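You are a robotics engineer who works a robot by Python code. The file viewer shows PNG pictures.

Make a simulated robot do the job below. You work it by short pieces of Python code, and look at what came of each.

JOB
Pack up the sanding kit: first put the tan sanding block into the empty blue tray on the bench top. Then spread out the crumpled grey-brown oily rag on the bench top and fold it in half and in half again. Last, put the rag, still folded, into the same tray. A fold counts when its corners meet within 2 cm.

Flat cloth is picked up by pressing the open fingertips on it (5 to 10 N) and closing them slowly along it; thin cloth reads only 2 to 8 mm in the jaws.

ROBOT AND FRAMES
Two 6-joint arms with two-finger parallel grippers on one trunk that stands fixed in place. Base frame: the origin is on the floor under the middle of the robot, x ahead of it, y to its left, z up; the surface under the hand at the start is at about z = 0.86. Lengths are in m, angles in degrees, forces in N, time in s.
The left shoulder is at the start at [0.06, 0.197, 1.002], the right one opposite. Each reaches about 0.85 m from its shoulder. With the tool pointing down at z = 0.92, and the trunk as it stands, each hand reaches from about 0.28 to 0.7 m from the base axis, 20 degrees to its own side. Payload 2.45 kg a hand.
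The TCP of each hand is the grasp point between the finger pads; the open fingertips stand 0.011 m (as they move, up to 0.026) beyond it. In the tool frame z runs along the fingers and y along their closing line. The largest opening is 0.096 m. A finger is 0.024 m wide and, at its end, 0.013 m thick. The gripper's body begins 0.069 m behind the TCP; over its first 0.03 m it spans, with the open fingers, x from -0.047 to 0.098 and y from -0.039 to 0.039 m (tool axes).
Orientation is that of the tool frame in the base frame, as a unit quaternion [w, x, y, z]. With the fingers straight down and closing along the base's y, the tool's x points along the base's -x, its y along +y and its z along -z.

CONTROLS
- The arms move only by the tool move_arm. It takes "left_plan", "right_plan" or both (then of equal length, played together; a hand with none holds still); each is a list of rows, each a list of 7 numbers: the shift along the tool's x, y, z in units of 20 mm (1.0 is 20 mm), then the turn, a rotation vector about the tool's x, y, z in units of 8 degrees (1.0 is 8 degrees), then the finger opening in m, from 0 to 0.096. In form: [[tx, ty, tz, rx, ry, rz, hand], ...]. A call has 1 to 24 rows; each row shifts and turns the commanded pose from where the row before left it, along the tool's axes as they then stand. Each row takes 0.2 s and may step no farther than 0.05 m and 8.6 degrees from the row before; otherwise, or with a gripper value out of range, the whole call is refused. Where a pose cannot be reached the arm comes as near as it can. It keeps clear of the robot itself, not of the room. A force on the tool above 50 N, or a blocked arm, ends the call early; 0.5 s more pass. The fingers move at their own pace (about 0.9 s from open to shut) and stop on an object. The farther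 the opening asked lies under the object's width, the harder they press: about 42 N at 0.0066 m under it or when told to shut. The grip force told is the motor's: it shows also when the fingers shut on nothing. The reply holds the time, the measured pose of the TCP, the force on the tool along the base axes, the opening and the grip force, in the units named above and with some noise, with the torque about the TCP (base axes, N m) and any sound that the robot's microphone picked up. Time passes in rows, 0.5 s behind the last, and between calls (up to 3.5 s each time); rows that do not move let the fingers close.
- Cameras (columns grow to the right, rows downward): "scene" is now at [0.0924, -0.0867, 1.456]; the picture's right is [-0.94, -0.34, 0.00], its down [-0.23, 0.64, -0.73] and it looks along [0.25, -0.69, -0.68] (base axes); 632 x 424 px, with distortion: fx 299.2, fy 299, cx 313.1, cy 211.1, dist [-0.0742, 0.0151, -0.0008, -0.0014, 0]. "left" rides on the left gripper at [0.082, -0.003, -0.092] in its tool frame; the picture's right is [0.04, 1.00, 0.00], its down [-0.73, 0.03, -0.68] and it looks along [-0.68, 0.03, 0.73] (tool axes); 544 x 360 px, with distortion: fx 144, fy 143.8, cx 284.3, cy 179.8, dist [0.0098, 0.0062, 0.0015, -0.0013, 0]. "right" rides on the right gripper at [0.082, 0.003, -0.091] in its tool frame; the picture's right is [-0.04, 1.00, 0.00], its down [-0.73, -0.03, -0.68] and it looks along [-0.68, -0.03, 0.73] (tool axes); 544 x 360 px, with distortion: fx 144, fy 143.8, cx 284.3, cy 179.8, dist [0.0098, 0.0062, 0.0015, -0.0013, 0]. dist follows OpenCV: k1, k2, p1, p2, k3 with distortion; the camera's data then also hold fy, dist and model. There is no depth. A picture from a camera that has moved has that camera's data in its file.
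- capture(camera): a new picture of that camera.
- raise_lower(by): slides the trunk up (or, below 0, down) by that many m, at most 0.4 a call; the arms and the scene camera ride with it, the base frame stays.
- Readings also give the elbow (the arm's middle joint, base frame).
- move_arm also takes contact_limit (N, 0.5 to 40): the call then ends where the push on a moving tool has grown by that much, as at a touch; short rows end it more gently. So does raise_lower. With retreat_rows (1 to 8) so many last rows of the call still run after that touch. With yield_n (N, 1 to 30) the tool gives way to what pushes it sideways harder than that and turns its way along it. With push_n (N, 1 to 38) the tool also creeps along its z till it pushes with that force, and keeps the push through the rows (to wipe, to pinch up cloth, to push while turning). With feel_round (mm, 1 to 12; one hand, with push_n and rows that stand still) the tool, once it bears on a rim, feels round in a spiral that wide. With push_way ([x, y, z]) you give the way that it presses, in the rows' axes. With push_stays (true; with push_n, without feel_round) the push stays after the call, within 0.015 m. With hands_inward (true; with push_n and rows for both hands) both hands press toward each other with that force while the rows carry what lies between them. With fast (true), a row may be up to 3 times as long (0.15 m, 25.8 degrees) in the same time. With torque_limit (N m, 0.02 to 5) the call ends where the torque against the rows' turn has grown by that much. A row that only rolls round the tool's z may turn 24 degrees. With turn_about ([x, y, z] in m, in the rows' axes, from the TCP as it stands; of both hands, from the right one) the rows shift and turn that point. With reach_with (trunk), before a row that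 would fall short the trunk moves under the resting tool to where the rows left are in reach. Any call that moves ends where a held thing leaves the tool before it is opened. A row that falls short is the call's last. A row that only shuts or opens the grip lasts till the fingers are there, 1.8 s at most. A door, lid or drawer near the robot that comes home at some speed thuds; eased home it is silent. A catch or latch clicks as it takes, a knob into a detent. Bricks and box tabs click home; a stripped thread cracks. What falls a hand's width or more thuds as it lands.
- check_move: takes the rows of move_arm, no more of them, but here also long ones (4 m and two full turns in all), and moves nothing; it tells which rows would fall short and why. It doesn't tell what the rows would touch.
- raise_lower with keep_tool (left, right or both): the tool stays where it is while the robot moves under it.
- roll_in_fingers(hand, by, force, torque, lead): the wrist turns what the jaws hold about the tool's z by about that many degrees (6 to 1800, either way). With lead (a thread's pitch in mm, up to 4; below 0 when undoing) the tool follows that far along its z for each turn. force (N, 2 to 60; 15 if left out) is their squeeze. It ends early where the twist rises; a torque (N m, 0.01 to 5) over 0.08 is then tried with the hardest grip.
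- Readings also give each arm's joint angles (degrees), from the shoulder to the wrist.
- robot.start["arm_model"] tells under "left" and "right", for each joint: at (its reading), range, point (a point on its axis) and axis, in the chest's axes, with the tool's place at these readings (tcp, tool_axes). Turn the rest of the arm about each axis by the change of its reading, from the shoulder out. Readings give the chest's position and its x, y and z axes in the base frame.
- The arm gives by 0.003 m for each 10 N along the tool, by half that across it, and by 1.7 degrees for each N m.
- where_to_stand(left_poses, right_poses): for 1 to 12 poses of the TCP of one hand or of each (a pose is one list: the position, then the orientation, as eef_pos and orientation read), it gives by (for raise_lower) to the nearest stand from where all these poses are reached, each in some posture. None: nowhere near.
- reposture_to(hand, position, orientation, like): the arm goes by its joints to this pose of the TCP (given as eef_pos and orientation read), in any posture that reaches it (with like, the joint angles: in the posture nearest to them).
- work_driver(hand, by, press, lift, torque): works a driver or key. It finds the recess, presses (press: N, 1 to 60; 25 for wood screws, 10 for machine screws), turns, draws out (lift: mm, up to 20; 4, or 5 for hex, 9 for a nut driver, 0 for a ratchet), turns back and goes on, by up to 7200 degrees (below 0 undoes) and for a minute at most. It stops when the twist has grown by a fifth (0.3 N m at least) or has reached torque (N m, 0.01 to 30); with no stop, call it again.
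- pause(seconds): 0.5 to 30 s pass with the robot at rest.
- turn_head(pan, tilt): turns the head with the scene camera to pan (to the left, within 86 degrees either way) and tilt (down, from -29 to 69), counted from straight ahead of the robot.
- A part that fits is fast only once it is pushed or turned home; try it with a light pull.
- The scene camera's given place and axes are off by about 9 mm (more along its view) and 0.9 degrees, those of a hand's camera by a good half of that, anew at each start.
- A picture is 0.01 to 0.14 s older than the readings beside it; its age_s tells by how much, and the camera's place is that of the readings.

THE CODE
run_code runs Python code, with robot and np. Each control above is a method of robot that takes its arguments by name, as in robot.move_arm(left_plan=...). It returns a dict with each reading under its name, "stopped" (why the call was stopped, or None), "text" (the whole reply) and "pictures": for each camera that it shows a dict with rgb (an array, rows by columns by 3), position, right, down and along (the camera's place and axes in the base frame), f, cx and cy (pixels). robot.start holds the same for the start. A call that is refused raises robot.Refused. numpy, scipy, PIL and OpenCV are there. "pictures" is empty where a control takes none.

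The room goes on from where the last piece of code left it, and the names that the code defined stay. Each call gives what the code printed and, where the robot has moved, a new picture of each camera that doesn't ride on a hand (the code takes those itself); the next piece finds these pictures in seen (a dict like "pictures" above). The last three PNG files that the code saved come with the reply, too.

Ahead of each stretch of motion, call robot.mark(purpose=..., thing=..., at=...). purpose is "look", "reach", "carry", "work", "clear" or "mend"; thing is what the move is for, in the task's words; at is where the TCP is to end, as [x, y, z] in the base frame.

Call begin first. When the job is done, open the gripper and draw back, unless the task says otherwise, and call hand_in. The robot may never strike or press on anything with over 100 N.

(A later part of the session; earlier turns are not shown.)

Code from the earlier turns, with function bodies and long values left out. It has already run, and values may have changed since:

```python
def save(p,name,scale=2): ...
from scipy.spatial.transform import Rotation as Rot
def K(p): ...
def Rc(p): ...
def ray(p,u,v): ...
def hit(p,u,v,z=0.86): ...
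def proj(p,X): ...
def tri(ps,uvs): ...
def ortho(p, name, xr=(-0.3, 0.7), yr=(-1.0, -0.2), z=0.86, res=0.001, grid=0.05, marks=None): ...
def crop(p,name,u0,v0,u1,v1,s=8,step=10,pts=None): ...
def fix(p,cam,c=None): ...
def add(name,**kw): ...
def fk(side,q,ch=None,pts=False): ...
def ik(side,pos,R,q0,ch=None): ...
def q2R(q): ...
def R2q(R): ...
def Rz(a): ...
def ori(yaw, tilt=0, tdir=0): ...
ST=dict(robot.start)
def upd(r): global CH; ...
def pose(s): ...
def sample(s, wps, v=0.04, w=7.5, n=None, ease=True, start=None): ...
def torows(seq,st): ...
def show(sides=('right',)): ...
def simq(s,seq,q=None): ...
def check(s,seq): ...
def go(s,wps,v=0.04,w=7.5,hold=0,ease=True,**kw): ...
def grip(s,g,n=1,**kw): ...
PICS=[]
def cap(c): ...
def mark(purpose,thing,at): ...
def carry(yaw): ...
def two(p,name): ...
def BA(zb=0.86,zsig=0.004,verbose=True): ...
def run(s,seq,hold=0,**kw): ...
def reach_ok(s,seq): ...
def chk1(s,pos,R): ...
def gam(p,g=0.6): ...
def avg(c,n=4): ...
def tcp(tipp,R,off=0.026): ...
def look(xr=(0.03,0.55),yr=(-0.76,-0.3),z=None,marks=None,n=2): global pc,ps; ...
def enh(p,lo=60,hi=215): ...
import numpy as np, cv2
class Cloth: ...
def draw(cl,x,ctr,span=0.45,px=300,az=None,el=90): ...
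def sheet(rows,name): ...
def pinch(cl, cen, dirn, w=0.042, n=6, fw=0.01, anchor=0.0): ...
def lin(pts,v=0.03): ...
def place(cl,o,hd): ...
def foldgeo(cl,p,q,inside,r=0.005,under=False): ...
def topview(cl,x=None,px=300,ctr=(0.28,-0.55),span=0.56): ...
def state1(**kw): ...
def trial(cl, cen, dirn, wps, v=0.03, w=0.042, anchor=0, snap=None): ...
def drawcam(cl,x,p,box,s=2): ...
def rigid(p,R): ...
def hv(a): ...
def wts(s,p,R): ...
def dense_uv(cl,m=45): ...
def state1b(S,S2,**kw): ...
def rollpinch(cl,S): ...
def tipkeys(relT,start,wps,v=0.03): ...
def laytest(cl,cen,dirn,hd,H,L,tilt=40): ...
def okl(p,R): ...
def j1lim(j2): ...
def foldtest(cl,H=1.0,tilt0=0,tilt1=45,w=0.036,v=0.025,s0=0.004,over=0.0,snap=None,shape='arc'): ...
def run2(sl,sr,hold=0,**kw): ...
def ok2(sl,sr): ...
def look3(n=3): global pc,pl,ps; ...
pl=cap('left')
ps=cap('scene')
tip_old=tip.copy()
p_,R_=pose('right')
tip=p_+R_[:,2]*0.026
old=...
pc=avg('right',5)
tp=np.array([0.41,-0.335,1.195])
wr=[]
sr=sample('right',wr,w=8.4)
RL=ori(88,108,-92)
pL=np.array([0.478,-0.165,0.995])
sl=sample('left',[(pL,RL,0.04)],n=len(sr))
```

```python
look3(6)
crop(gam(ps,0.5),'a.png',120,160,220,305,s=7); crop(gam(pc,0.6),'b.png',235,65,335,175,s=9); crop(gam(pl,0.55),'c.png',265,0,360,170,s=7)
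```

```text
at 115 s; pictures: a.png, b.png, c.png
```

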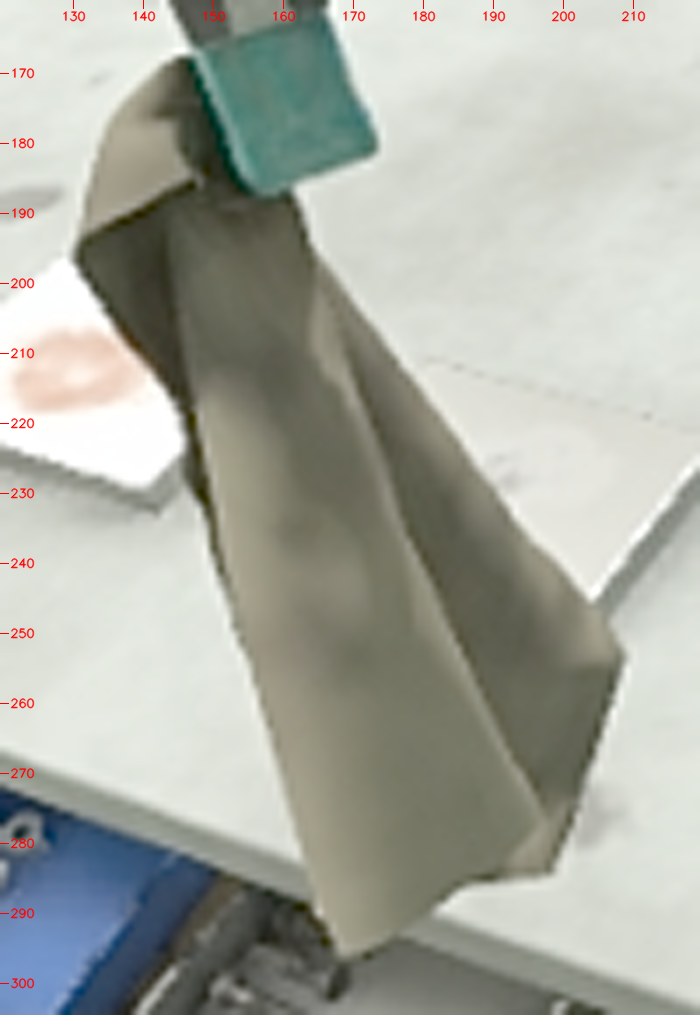

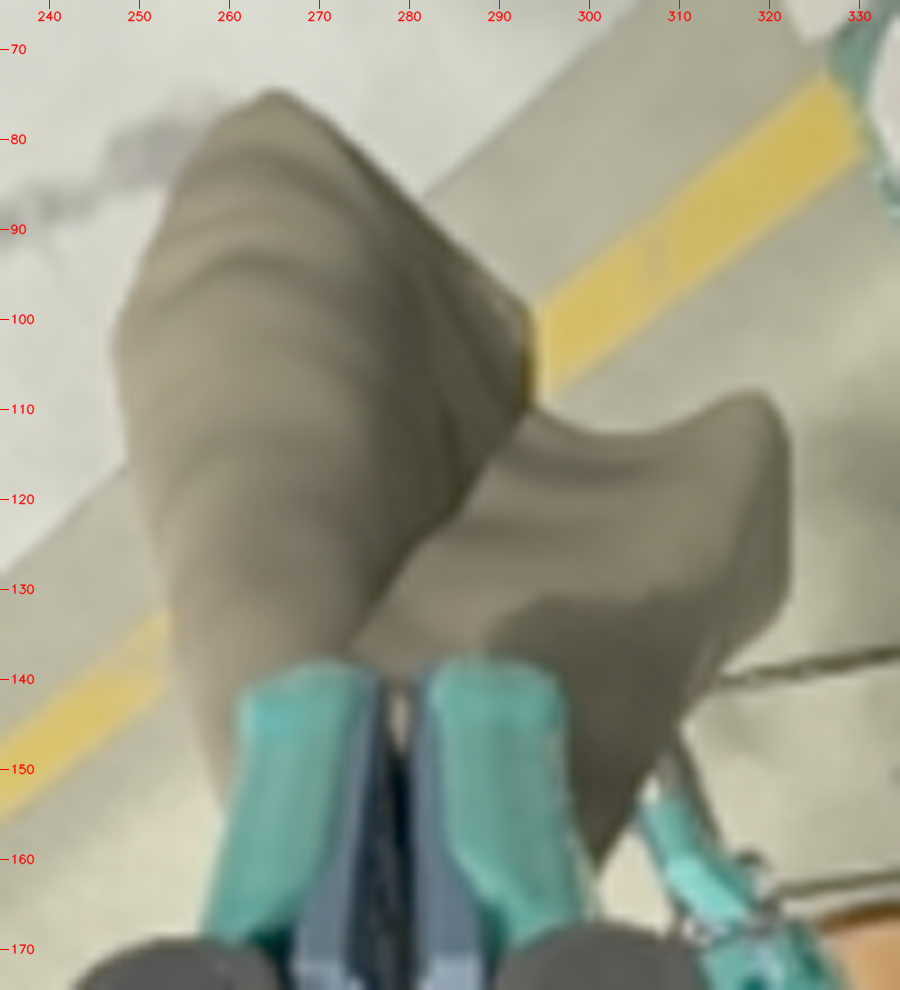

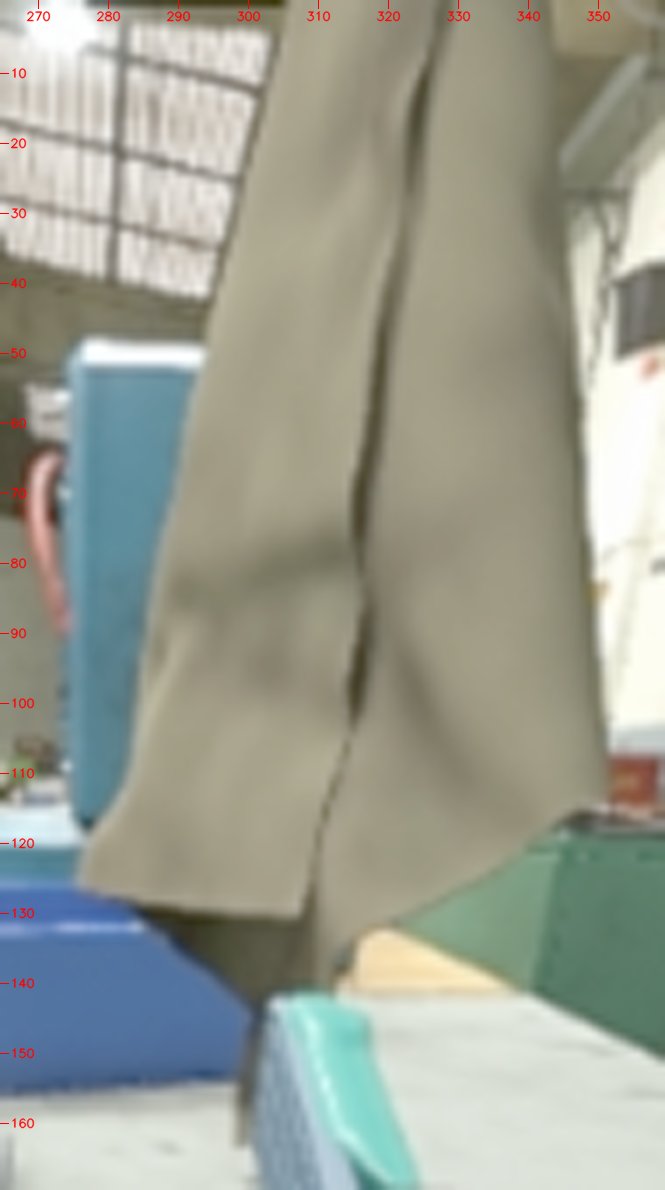

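```python
p_,R_=pose('right'); tip=p_+R_[:,2]*0.026; print(tip)
for n,L in [('bend2',[(ps,(169,296.5)),(pl,(313,138))]),('bend2b',[(ps,(169,296.5)),(pc,(322,131))]),('bend1',[(ps,(197,278)),(pl,(351,115)),(pc,(319,108))]),('bend1b',[(ps,(186,286)),(pl,(351,115)),(pc,(319,108))]),('r1',[(ps,(208.5,253)),(pc,(265,74.5))]),('bot',[(ps,(198,284.5)),(pc,(293.5,99)),(pl,(299,163))]),('hook',[(ps,(130.5,196)),(pl,(328,-20))])]:
    X,e=tri([a for a,b in L],[b for a,b in L]); print(n,np.round(X,3),np.round(e,4),'dist',round(np.linalg.norm(X-tip),3))
for nm,uv in [('C',(307.5,130.5)),('v',(276,126)),('edge100',(314.5,100)),('edge70',(315,70)),('loopR',(351,115)),('loopL',(313,138))]:
    d=ray(pl,*uv); print(nm,[np.round(pl['position']+d*(y-pl['position'][1])/d[1],3).tolist() for y in (-0.26,-0.29,-0.32,-0.35,-0.38)])
```

```text
[ 0.41096073 -0.33480029  1.19523367]
bend2 [ 0.427 -0.258  1.   ] [0.0076 0.0076] dist 0.211
bend2b [ 0.392 -0.244  1.031] [0.0032 0.0032] dist 0.189
bend1 [ 0.372 -0.287  1.034] [0.0013 0.0016 0.0021] dist 0.172
bend1b [ 0.378 -0.277  1.031] [0.0095 0.0043 0.0101] dist 0.177
r1 [ 0.431 -0.379  0.964] [0.0003 0.0003] dist 0.236
bot [ 0.425 -0.313  0.946] [0.006  0.0124 0.0163] dist 0.25
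hook [ 0.432 -0.298  1.179] [0.0097 0.0097] dist 0.045
C [[0.441, -0.26, 1.014], [0.435, -0.29, 1.011], [0.429, -0.32, 1.008], [0.423, -0.35, 1.005], [0.417, -0.38, 1.002]]
v [[0.485, -0.26, 1.019], [0.485, -0.29, 1.017], [0.485, -0.32, 1.014], [0.485, -0.35, 1.012], [0.486, -0.38, 1.009]]
edge100 [[0.436, -0.26, 1.052], [0.429, -0.29, 1.054], [0.422, -0.32, 1.056], [0.415, -0.35, 1.058], [0.408, -0.38, 1.061]]
edge70 [[0.439, -0.26, 1.082], [0.432, -0.29, 1.089], [0.426, -0.32, 1.096], [0.42, -0.35, 1.102], [0.413, -0.38, 1.109]]
loopR [[0.384, -0.26, 1.035], [0.37, -0.29, 1.035], [0.356, -0.32, 1.035], [0.341, -0.35, 1.035], [0.327, -0.38, 1.035]]
loopL [[0.432, -0.26, 1.004], [0.425, -0.29, 1.0], [0.418, -0.32, 0.995], [0.41, -0.35, 0.991], [0.403, -0.38, 0.986]]
at 115 s; pictures: none, as the robot has not moved
```

```python
def oriL(hd,pitch,roll=0):
    # left tool: heading, pitch up, camera on top; roll about the tool's z
    return ori(hd+180,90+pitch,hd)@Rot.from_euler('z',roll,degrees=True).as_matrix()
tp=np.array([0.42,-0.28,1.215]); Rp=pose('right')[1]
RL=oriL(-78,40); tl=np.array([0.460,-0.197,0.992])
sl=sample('left',[(tcp(tl,RL),RL,0.03)],v=0.015,w=4)
sr=sample('right',[(tcp(tp,Rp),Rp,0)],n=len(sl))
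print(len(sl),np.round(simq('left',sl)[-1]),np.round(simq('right',sr)[-1]))
q,e=ik('left',tcp([0.462,-0.25,1.045],RL),RL,ST['left_joint angles']); print(np.round(q),e,j1lim(q[1]))
mark('reach','grey-brown oily rag',sl[-1][0])
if ok2(sl,sr): run2(sl,sr,hold=3)
```

```text
8 [-21.  75.   0. 101. 122. 109.  -1.   0.] [-14.  12.   0.  56. -23. 113. -50.   0.]
[-30.  71.   0.  98. 132. 103.   4.] 1.5237718005252804e-13 -31.343370382828216
left p [ 0.4552 -0.176   0.9744] z [ 0.16 -0.75  0.64] y [-0.98 -0.2  -0.  ] F [0.0, 0.5, 0.1] w 0.0296 gf 0.1 q [-20.8, 74.8, 0.0, 101.6, 121.5, 108.6, -1.1]
right p [ 0.417  -0.2795  1.2426] z [ 0.05 -0.01 -1.  ] y [-0.81  0.58 -0.05] F [-1.0, -0.4, -1.2] w 0.0025 gf 42.3 q [-13.8, 12.3, 0.0, 55.2, -22.9, 113.0, -50.3]
t 117.5 stopped None chest z 1.0007 ["left joints allow a turn about the tool's z of: [170.0, -170.0]", "right joints allow a turn about the tool's z of: [220.0, -120.0]"]
at 118 s; pictures: scene
```

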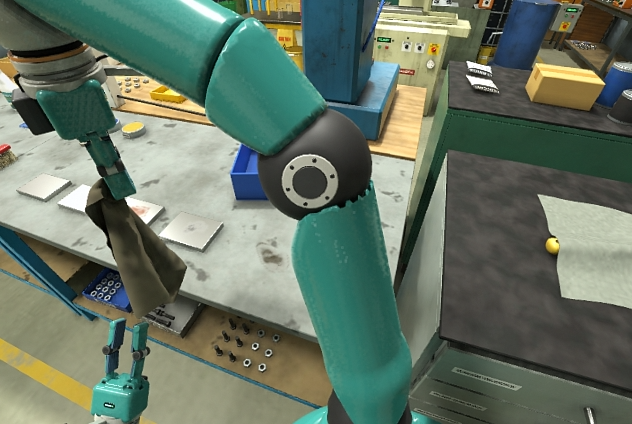

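```python
look3(3)
```

```text
at 119 s; pictures: r.png, l.png, s.png
```

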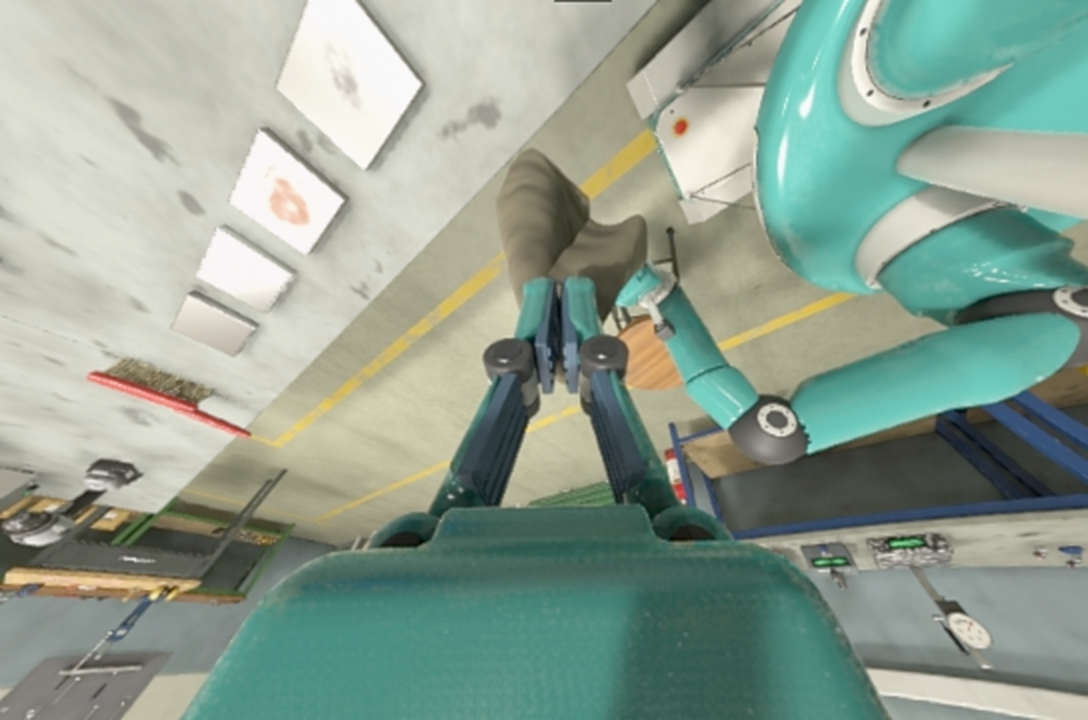

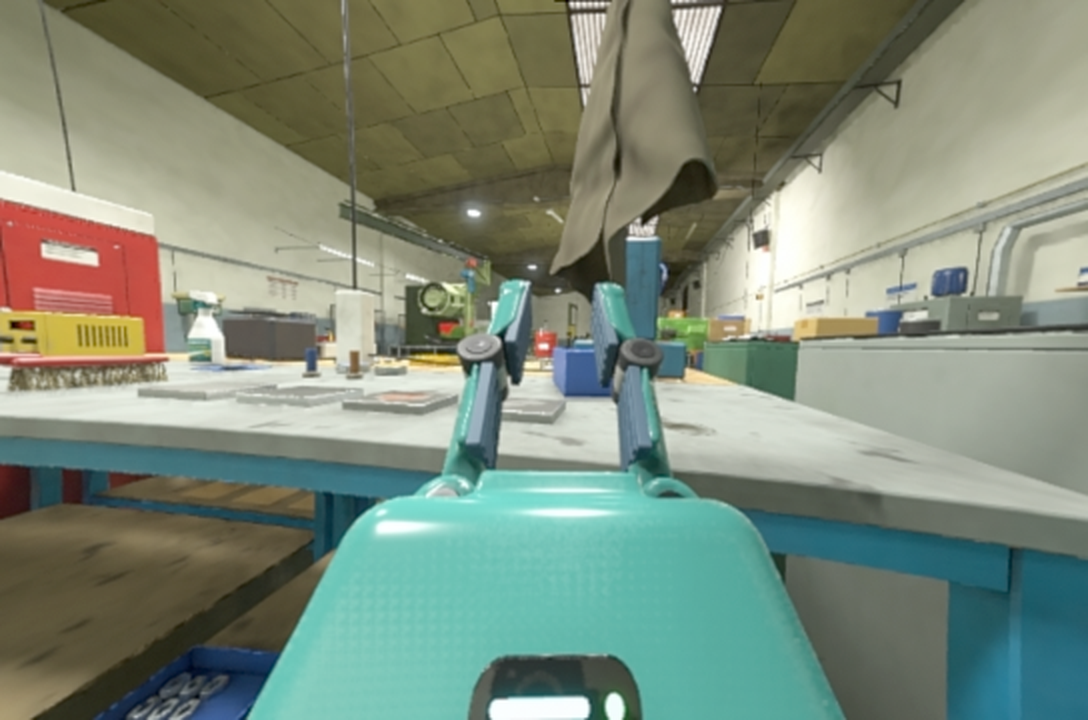

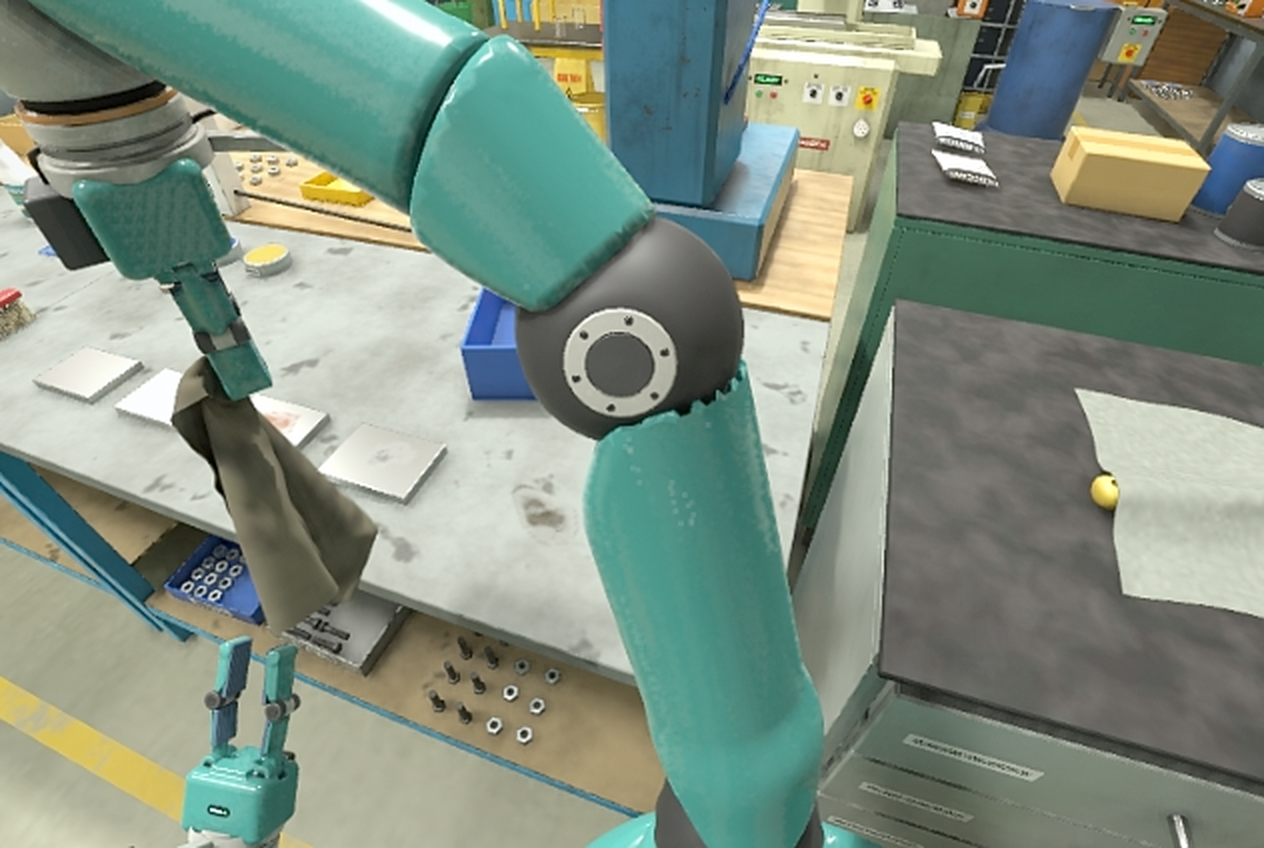

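```python
plA=fix([p for c,p in PICS if c=='left' and abs(p['position'][2]-pl['position'][2])>0.03][-1],'left'); tipA=tip.copy()
pl=avg('left',6); p_,R_=pose('right'); tip=p_+R_[:,2]*0.026
plA2=dict(plA); plA2['position']=plA['position']+tip-tipA
crop(gam(pl,0.5),'c.png',265,50,365,165,s=10,step=5)
```

```text
at 119 s; pictures: c.png
```

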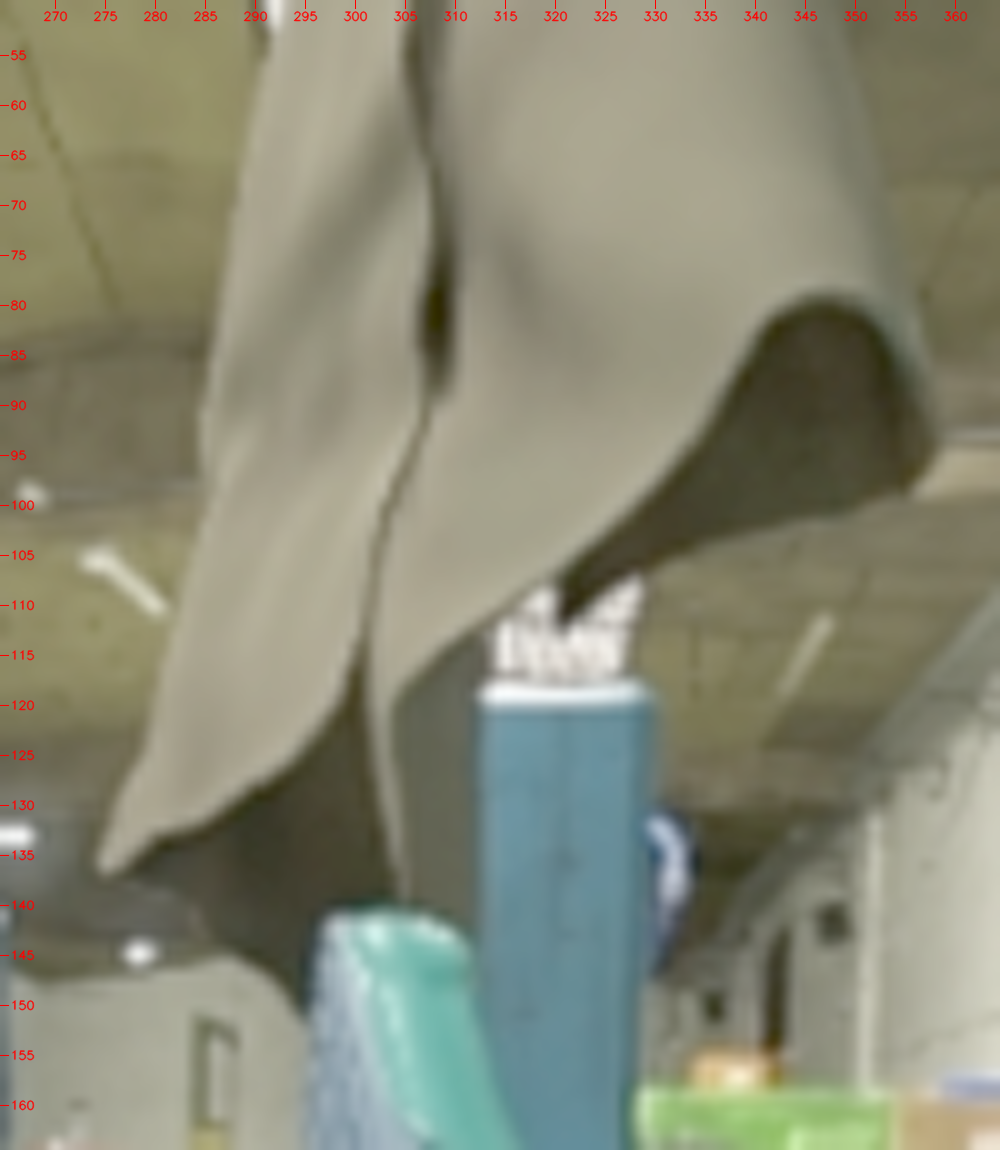

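```python
for n,a,b in [('C',(307.5,130.5),(299.5,118.5)),('v',(276,126),(274.5,137)),('e1',(315,100),(306.5,86)),('m1',(313,138),(304.5,119)),('m2',(321,132),(318,108.5)),('m3',(344,117),(345,79.5)),('m4',(351,115),(358,96)),('spot',(303,96),(297.5,90))]:
    X,e=tri([plA2,pl],[a,b]); print(n,np.round(X,4),np.round(e,4),'dist',round(np.linalg.norm(X-tip),3),'S',np.round(proj(ps,X)))
print(pose('left')[0],pl['position'],plA2['position'])
```

```text
C [ 0.4449 -0.2229  1.0339] [0.0001 0.0001] dist 0.193 S [[136. 296.]]
v [ 0.4928 -0.2991  1.0329] [0.0001 0.0001] dist 0.199 S [[145. 253.]]
e1 [ 0.4376 -0.2308  1.0744] [0.0013 0.0013] dist 0.152 S [[132. 279.]]
m1 [ 0.4391 -0.205   1.0261] [0.0006 0.0006] dist 0.206 S [[133. 309.]]
m2 [ 0.4274 -0.2048  1.035 ] [0.0019 0.0019] dist 0.197 S [[136. 309.]]
m3 [ 0.4045 -0.1941  1.0546] [0.0007 0.0007] dist 0.184 S [[137. 314.]]
m4 [ 0.3826 -0.2259  1.0565] [0.001 0.001] dist 0.173 S [[163. 300.]]
spot [ 0.451  -0.251   1.0813] [0. 0.] dist 0.142 S [[132. 264.]]
[ 0.4552 -0.176   0.9744] [ 0.43190542 -0.05621843  0.97132154] [0.49066738 0.00342289 1.05755508]
at 119 s; pictures: none, as the robot has not moved
```

```python
dy=np.array([0,0.025,0]); RL=oriL(-88,40)
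sl=sample('left',[(tcp(np.array([0.487,-0.228,0.995])+dy*0.5,RL),RL,0.03),(tcp(np.array([0.485,-0.281,1.014])+dy,RL),RL,0.03)],v=0.012,w=3)
p_,Rp=pose('right'); sr=sample('right',[(p_+dy,Rp,0)],n=len(sl))
print(len(sl),np.round(simq('left',sl)[-1]),np.round(simq('right',sr)[-1]))
mark('reach','grey-brown oily rag',sl[-1][0])
if ok2(sl,sr): run2(sl,sr,hold=3)
pl=cap('left'); crop(gam(pl,0.55),'c.png',205,60,365,220,s=7,step=10); ps=cap('scene'); crop(gam(ps,0.55),'a.png',60,190,200,360,s=6)
```

```text
9 [-25.  79.   0.  82. 121. 101.  16.   0.] [-17.  12.   0.  57. -22. 112. -46.   0.]
left p [ 0.4843 -0.2354  0.9988] z [ 0.03 -0.77  0.64] y [-1.   -0.03  0.  ] F [0.1, 0.0, -0.5] w 0.0296 gf 0.1 q [-25.4, 78.4, 0.0, 82.6, 121.6, 100.3, 16.4]
right p [ 0.4173 -0.2522  1.2402] z [ 0.05 -0.01 -1.  ] y [-0.81  0.58 -0.05] F [-0.5, 0.0, -0.4] w 0.0025 gf 42.1 q [-17.5, 12.5, 0.0, 57.1, -22.5, 112.3, -46.0]
t 121.9 stopped None chest z 1.0007 ["left joints allow a turn about the tool's z of: [180.0, -150.0]", "right joints allow a turn about the tool's z of: [210.0, -120.0]"]
at 123 s; pictures: scene, c.png, a.png
```

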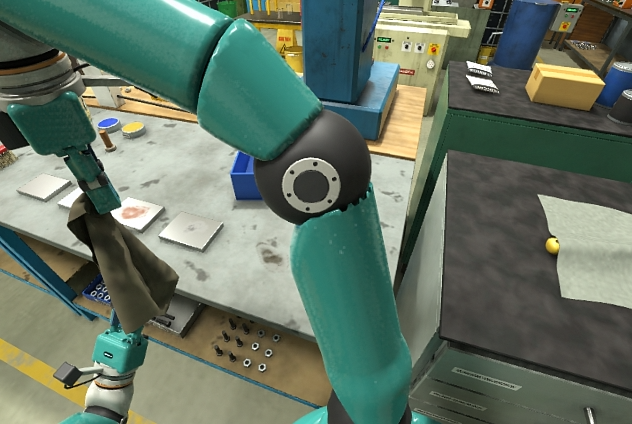

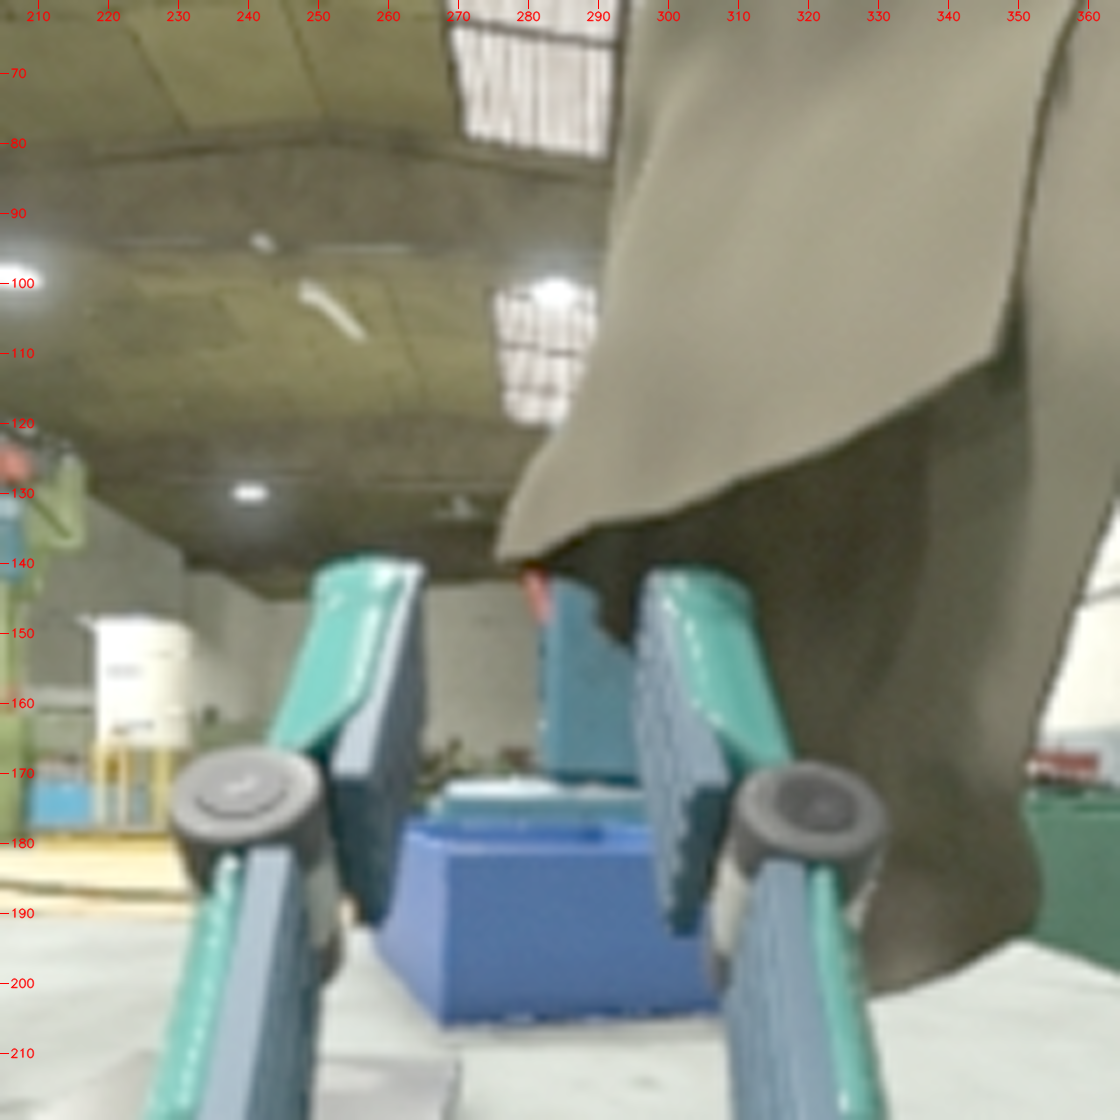

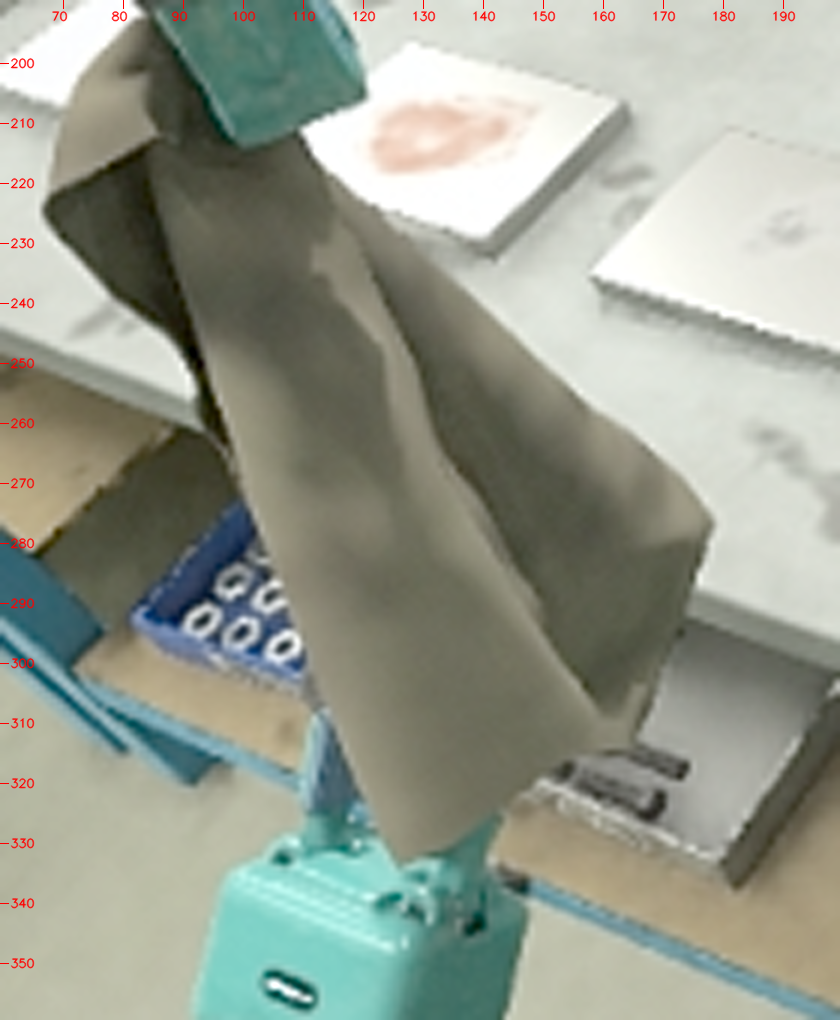

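```python
plB=fix([p for c,p in PICS if c=='left'][-2],'left'); tipB=tip.copy(); p_,R_=pose('right'); tip=p_+R_[:,2]*0.026
plB2=dict(plB); plB2['position']=plB['position']+tip-tipB
for n,a,b in [('C',(299.5,118.5),(347.5,110.5)),('mid',(294,125),(323,123)),('k',(280,133),(289,134.5)),('v',(274.5,137),(275.5,139.5))]:
    X,e=tri([plB2,pl],[a,b]); print(n,np.round(X,4),np.round(e,4))
p_,RL=pose('left'); tl=p_+RL[:,2]*0.025; print('tips',tl)
sl=sample('left',[(p_+[-0.003,-0.002,0.021],RL,0.03),(p_+[0.012,0.0,0.025],RL,0.03),(p_+[0.035,0.006,0.032],RL,0.03)],v=0.01)
mark('work','grey-brown oily rag',sl[-1][0])
if reach_ok('left',sl): run('left',sl,hold=2)
pl=cap('left'); crop(gam(pl,0.55),'c.png',205,60,365,220,s=7,step=10); ps=cap('scene'); crop(gam(ps,0.55),'a.png',60,190,200,360,s=6)
```

```text
C [ 0.4455 -0.1988  1.0319] [0.0007 0.0007]
mid [ 0.4541 -0.2191  1.0314] [0.0007 0.0007]
k [ 0.4776 -0.2429  1.0285] [0.0004 0.0004]
v [ 0.4907 -0.2621  1.0278] [0.0002 0.0002]
tips [ 0.4849822  -0.25458299  1.0148171 ]
left p [ 0.5197 -0.2297  1.0297] z [ 0.03 -0.77  0.64] y [-1.   -0.03  0.  ] F [-0.2, -0.3, 0.3] w 0.0296 gf 0.0 q [-24.1, 76.5, 0.0, 76.2, 121.5, 96.5, 23.8]
t 124.7 stopped None chest z 1.0007 ["left joints allow a turn about the tool's z of: [190.0, -140.0]"]
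at 125 s; pictures: scene, c.png, a.png
```

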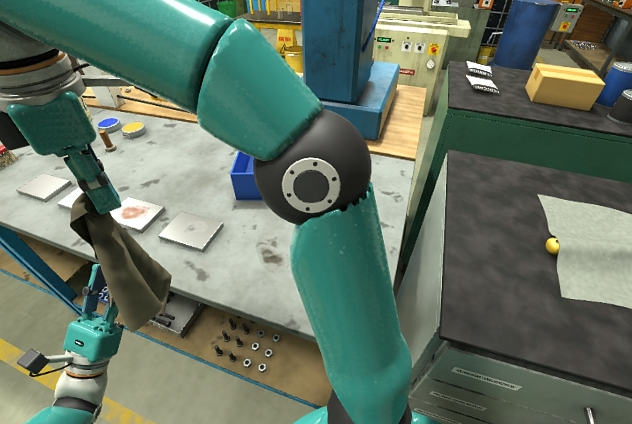

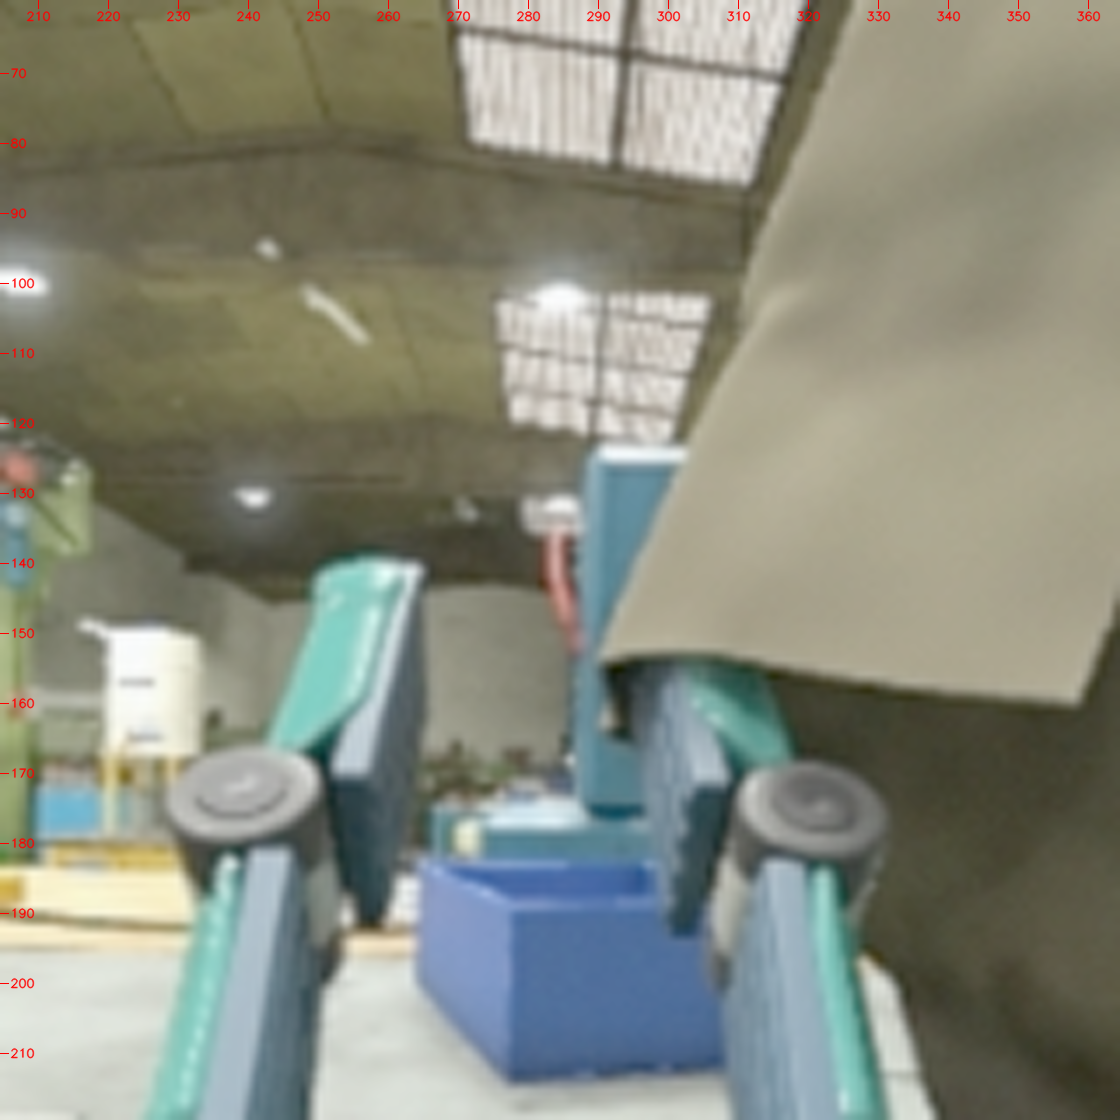

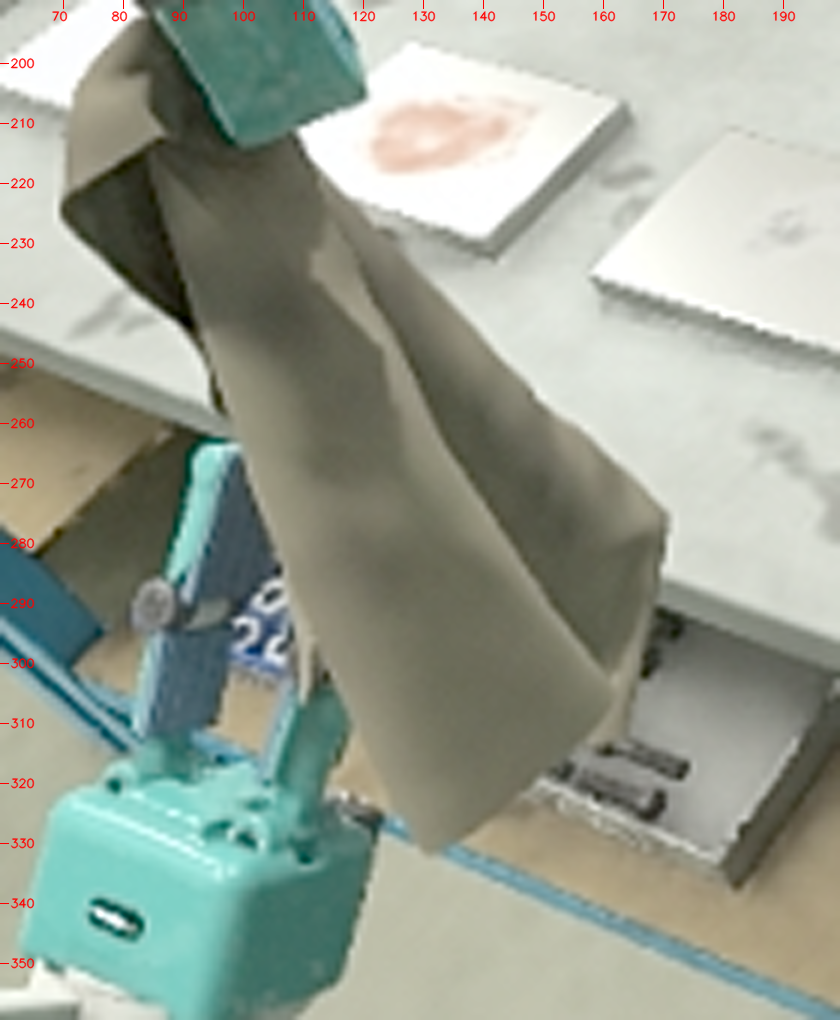

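```python
look3(4)
crop(gam(pl,0.55),'c.png',230,0,480,260,s=4,step=20)
X,e=tri([ps,pl],[(110.5,303),(359,160.5)]); print(X,e,np.linalg.norm(X-tip))
d=ray(pl,359,160.5); print([np.round(pl['position']+d*(y-pl['position'][1])/d[1],3).tolist() for y in (-0.18,-0.19,-0.2,-0.21,-0.22)])
crop(gam(pc,0.6),'b.png',225,65,345,195,s=8)
```

```text
[ 0.47286159 -0.19822299  1.03447546] [np.float64(0.0008376148169079627), np.float64(0.0008376148169078126)] 0.19547025151883995
[[0.481, -0.18, 1.032], [0.476, -0.19, 1.033], [0.471, -0.2, 1.034], [0.466, -0.21, 1.035], [0.461, -0.22, 1.036]]
at 125 s; pictures: s.png, c.png, b.png
```

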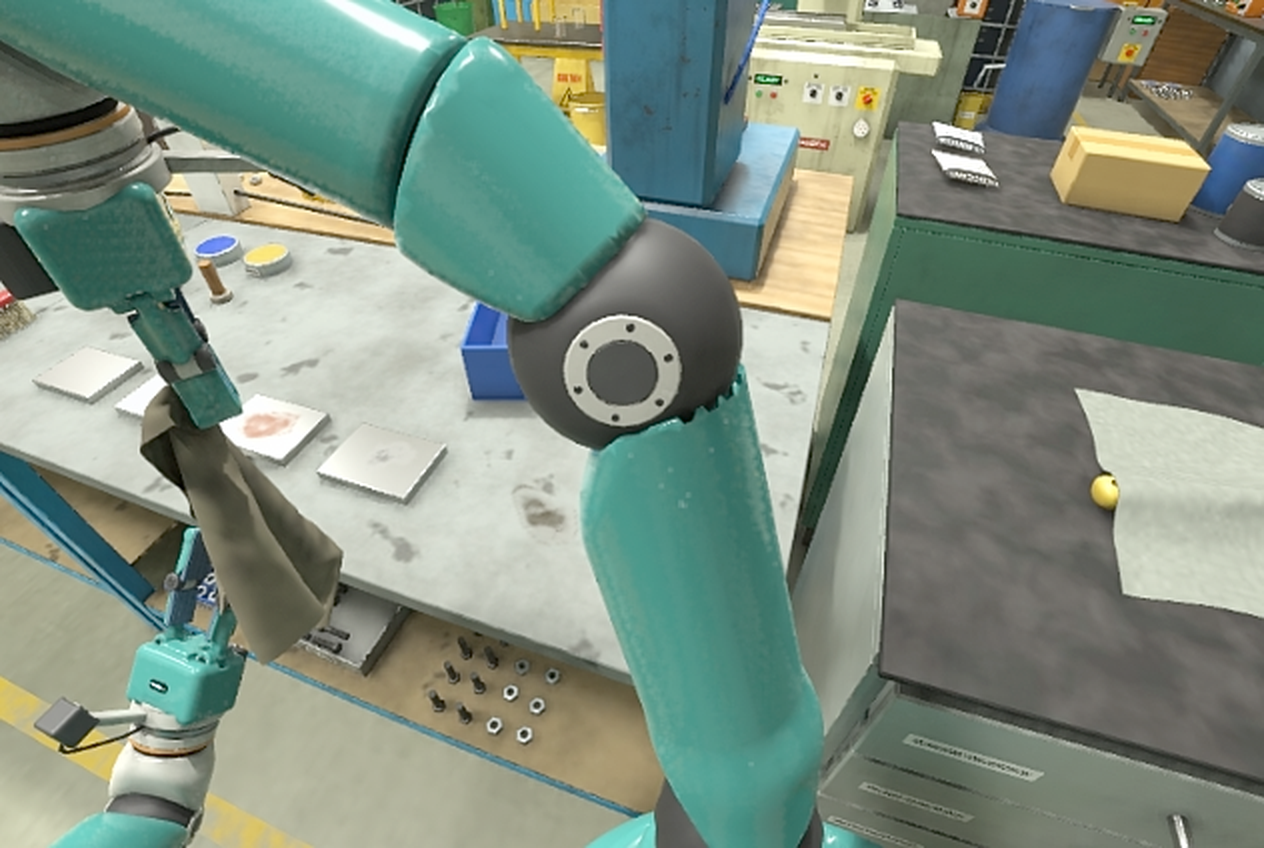

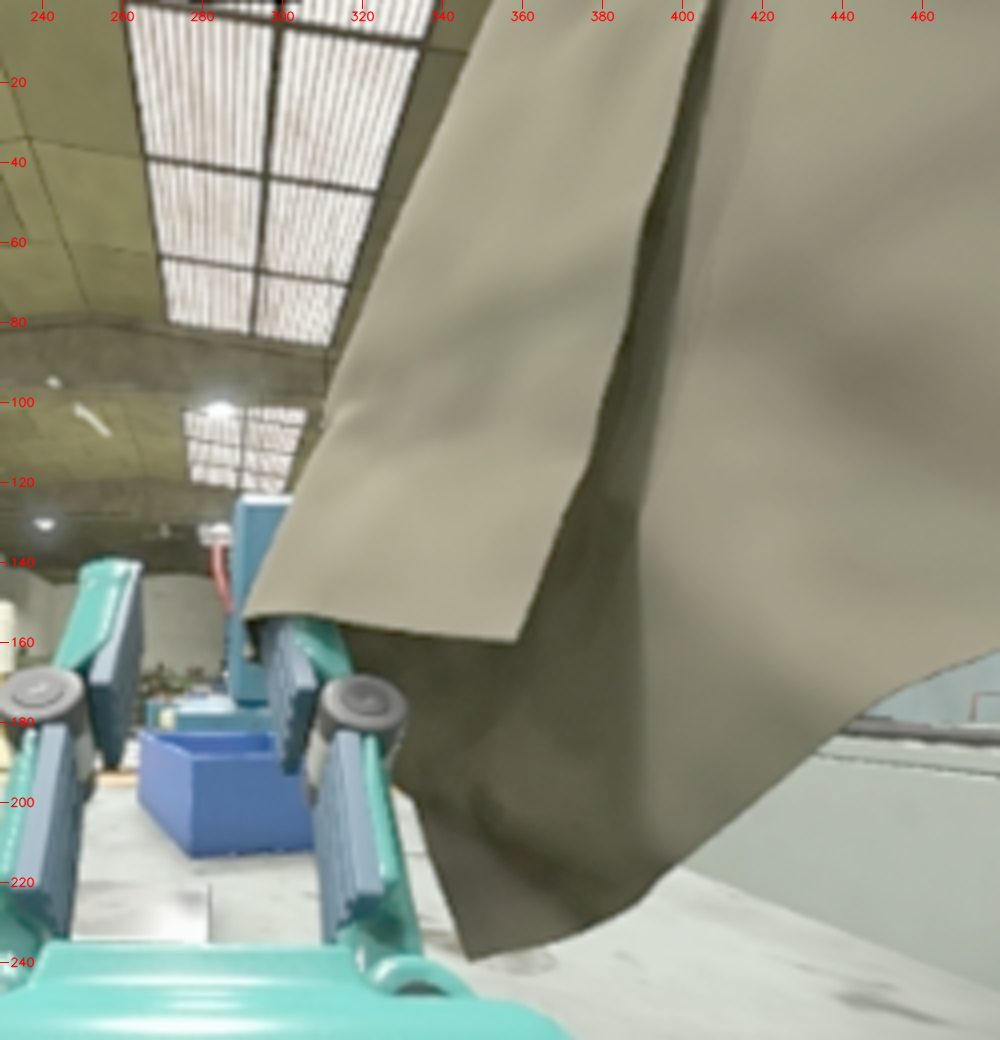

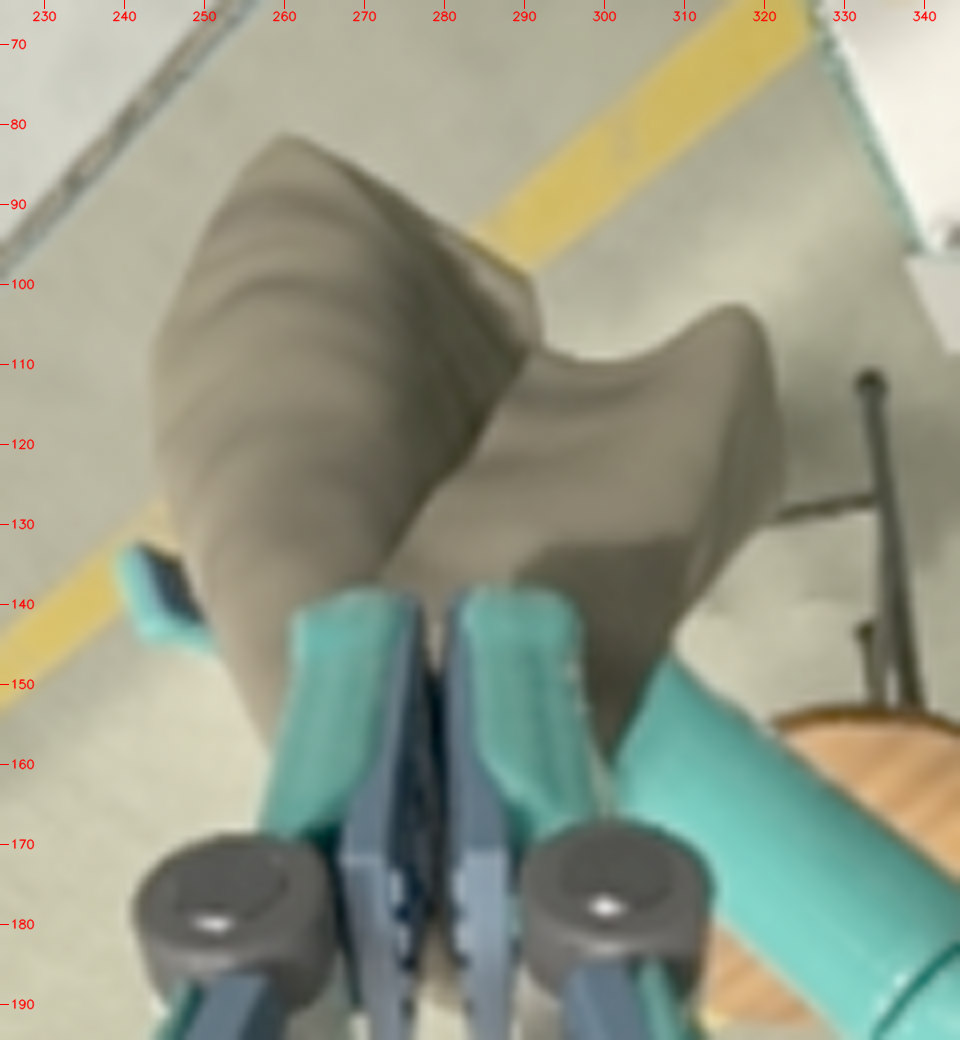

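```python
RL=oriL(-68,34)
sl=sample('left',[(tcp([0.507,-0.218,1.046],RL,0.025),RL,0.028)],v=0.008,w=3.5)
print(np.round(simq('left',sl)[-1]))
mark('reach','grey-brown oily rag',sl[-1][0])
if reach_ok('left',sl): run('left',sl,hold=2)
pl=cap('left'); crop(gam(pl,0.55),'c.png',205,60,385,220,s=6,step=10); ps=cap('scene'); crop(gam(ps,0.55),'a.png',60,190,200,360,s=6)
```

```text
[-26.  65.   0. 103. 136.  97.   1.   0.]
left p [ 0.4987 -0.1988  1.0318] z [ 0.31 -0.77  0.56] y [-0.93 -0.37  0.  ] F [0.1, -0.1, -0.5] w 0.0281 gf 0.1 q [-26.0, 65.3, 0.0, 103.1, 136.5, 96.9, 0.7]
t 127.2 stopped None chest z 1.0007 ["left joints allow a turn about the tool's z of: [170.0, -170.0]"]
at 128 s; pictures: scene, c.png, a.png
```

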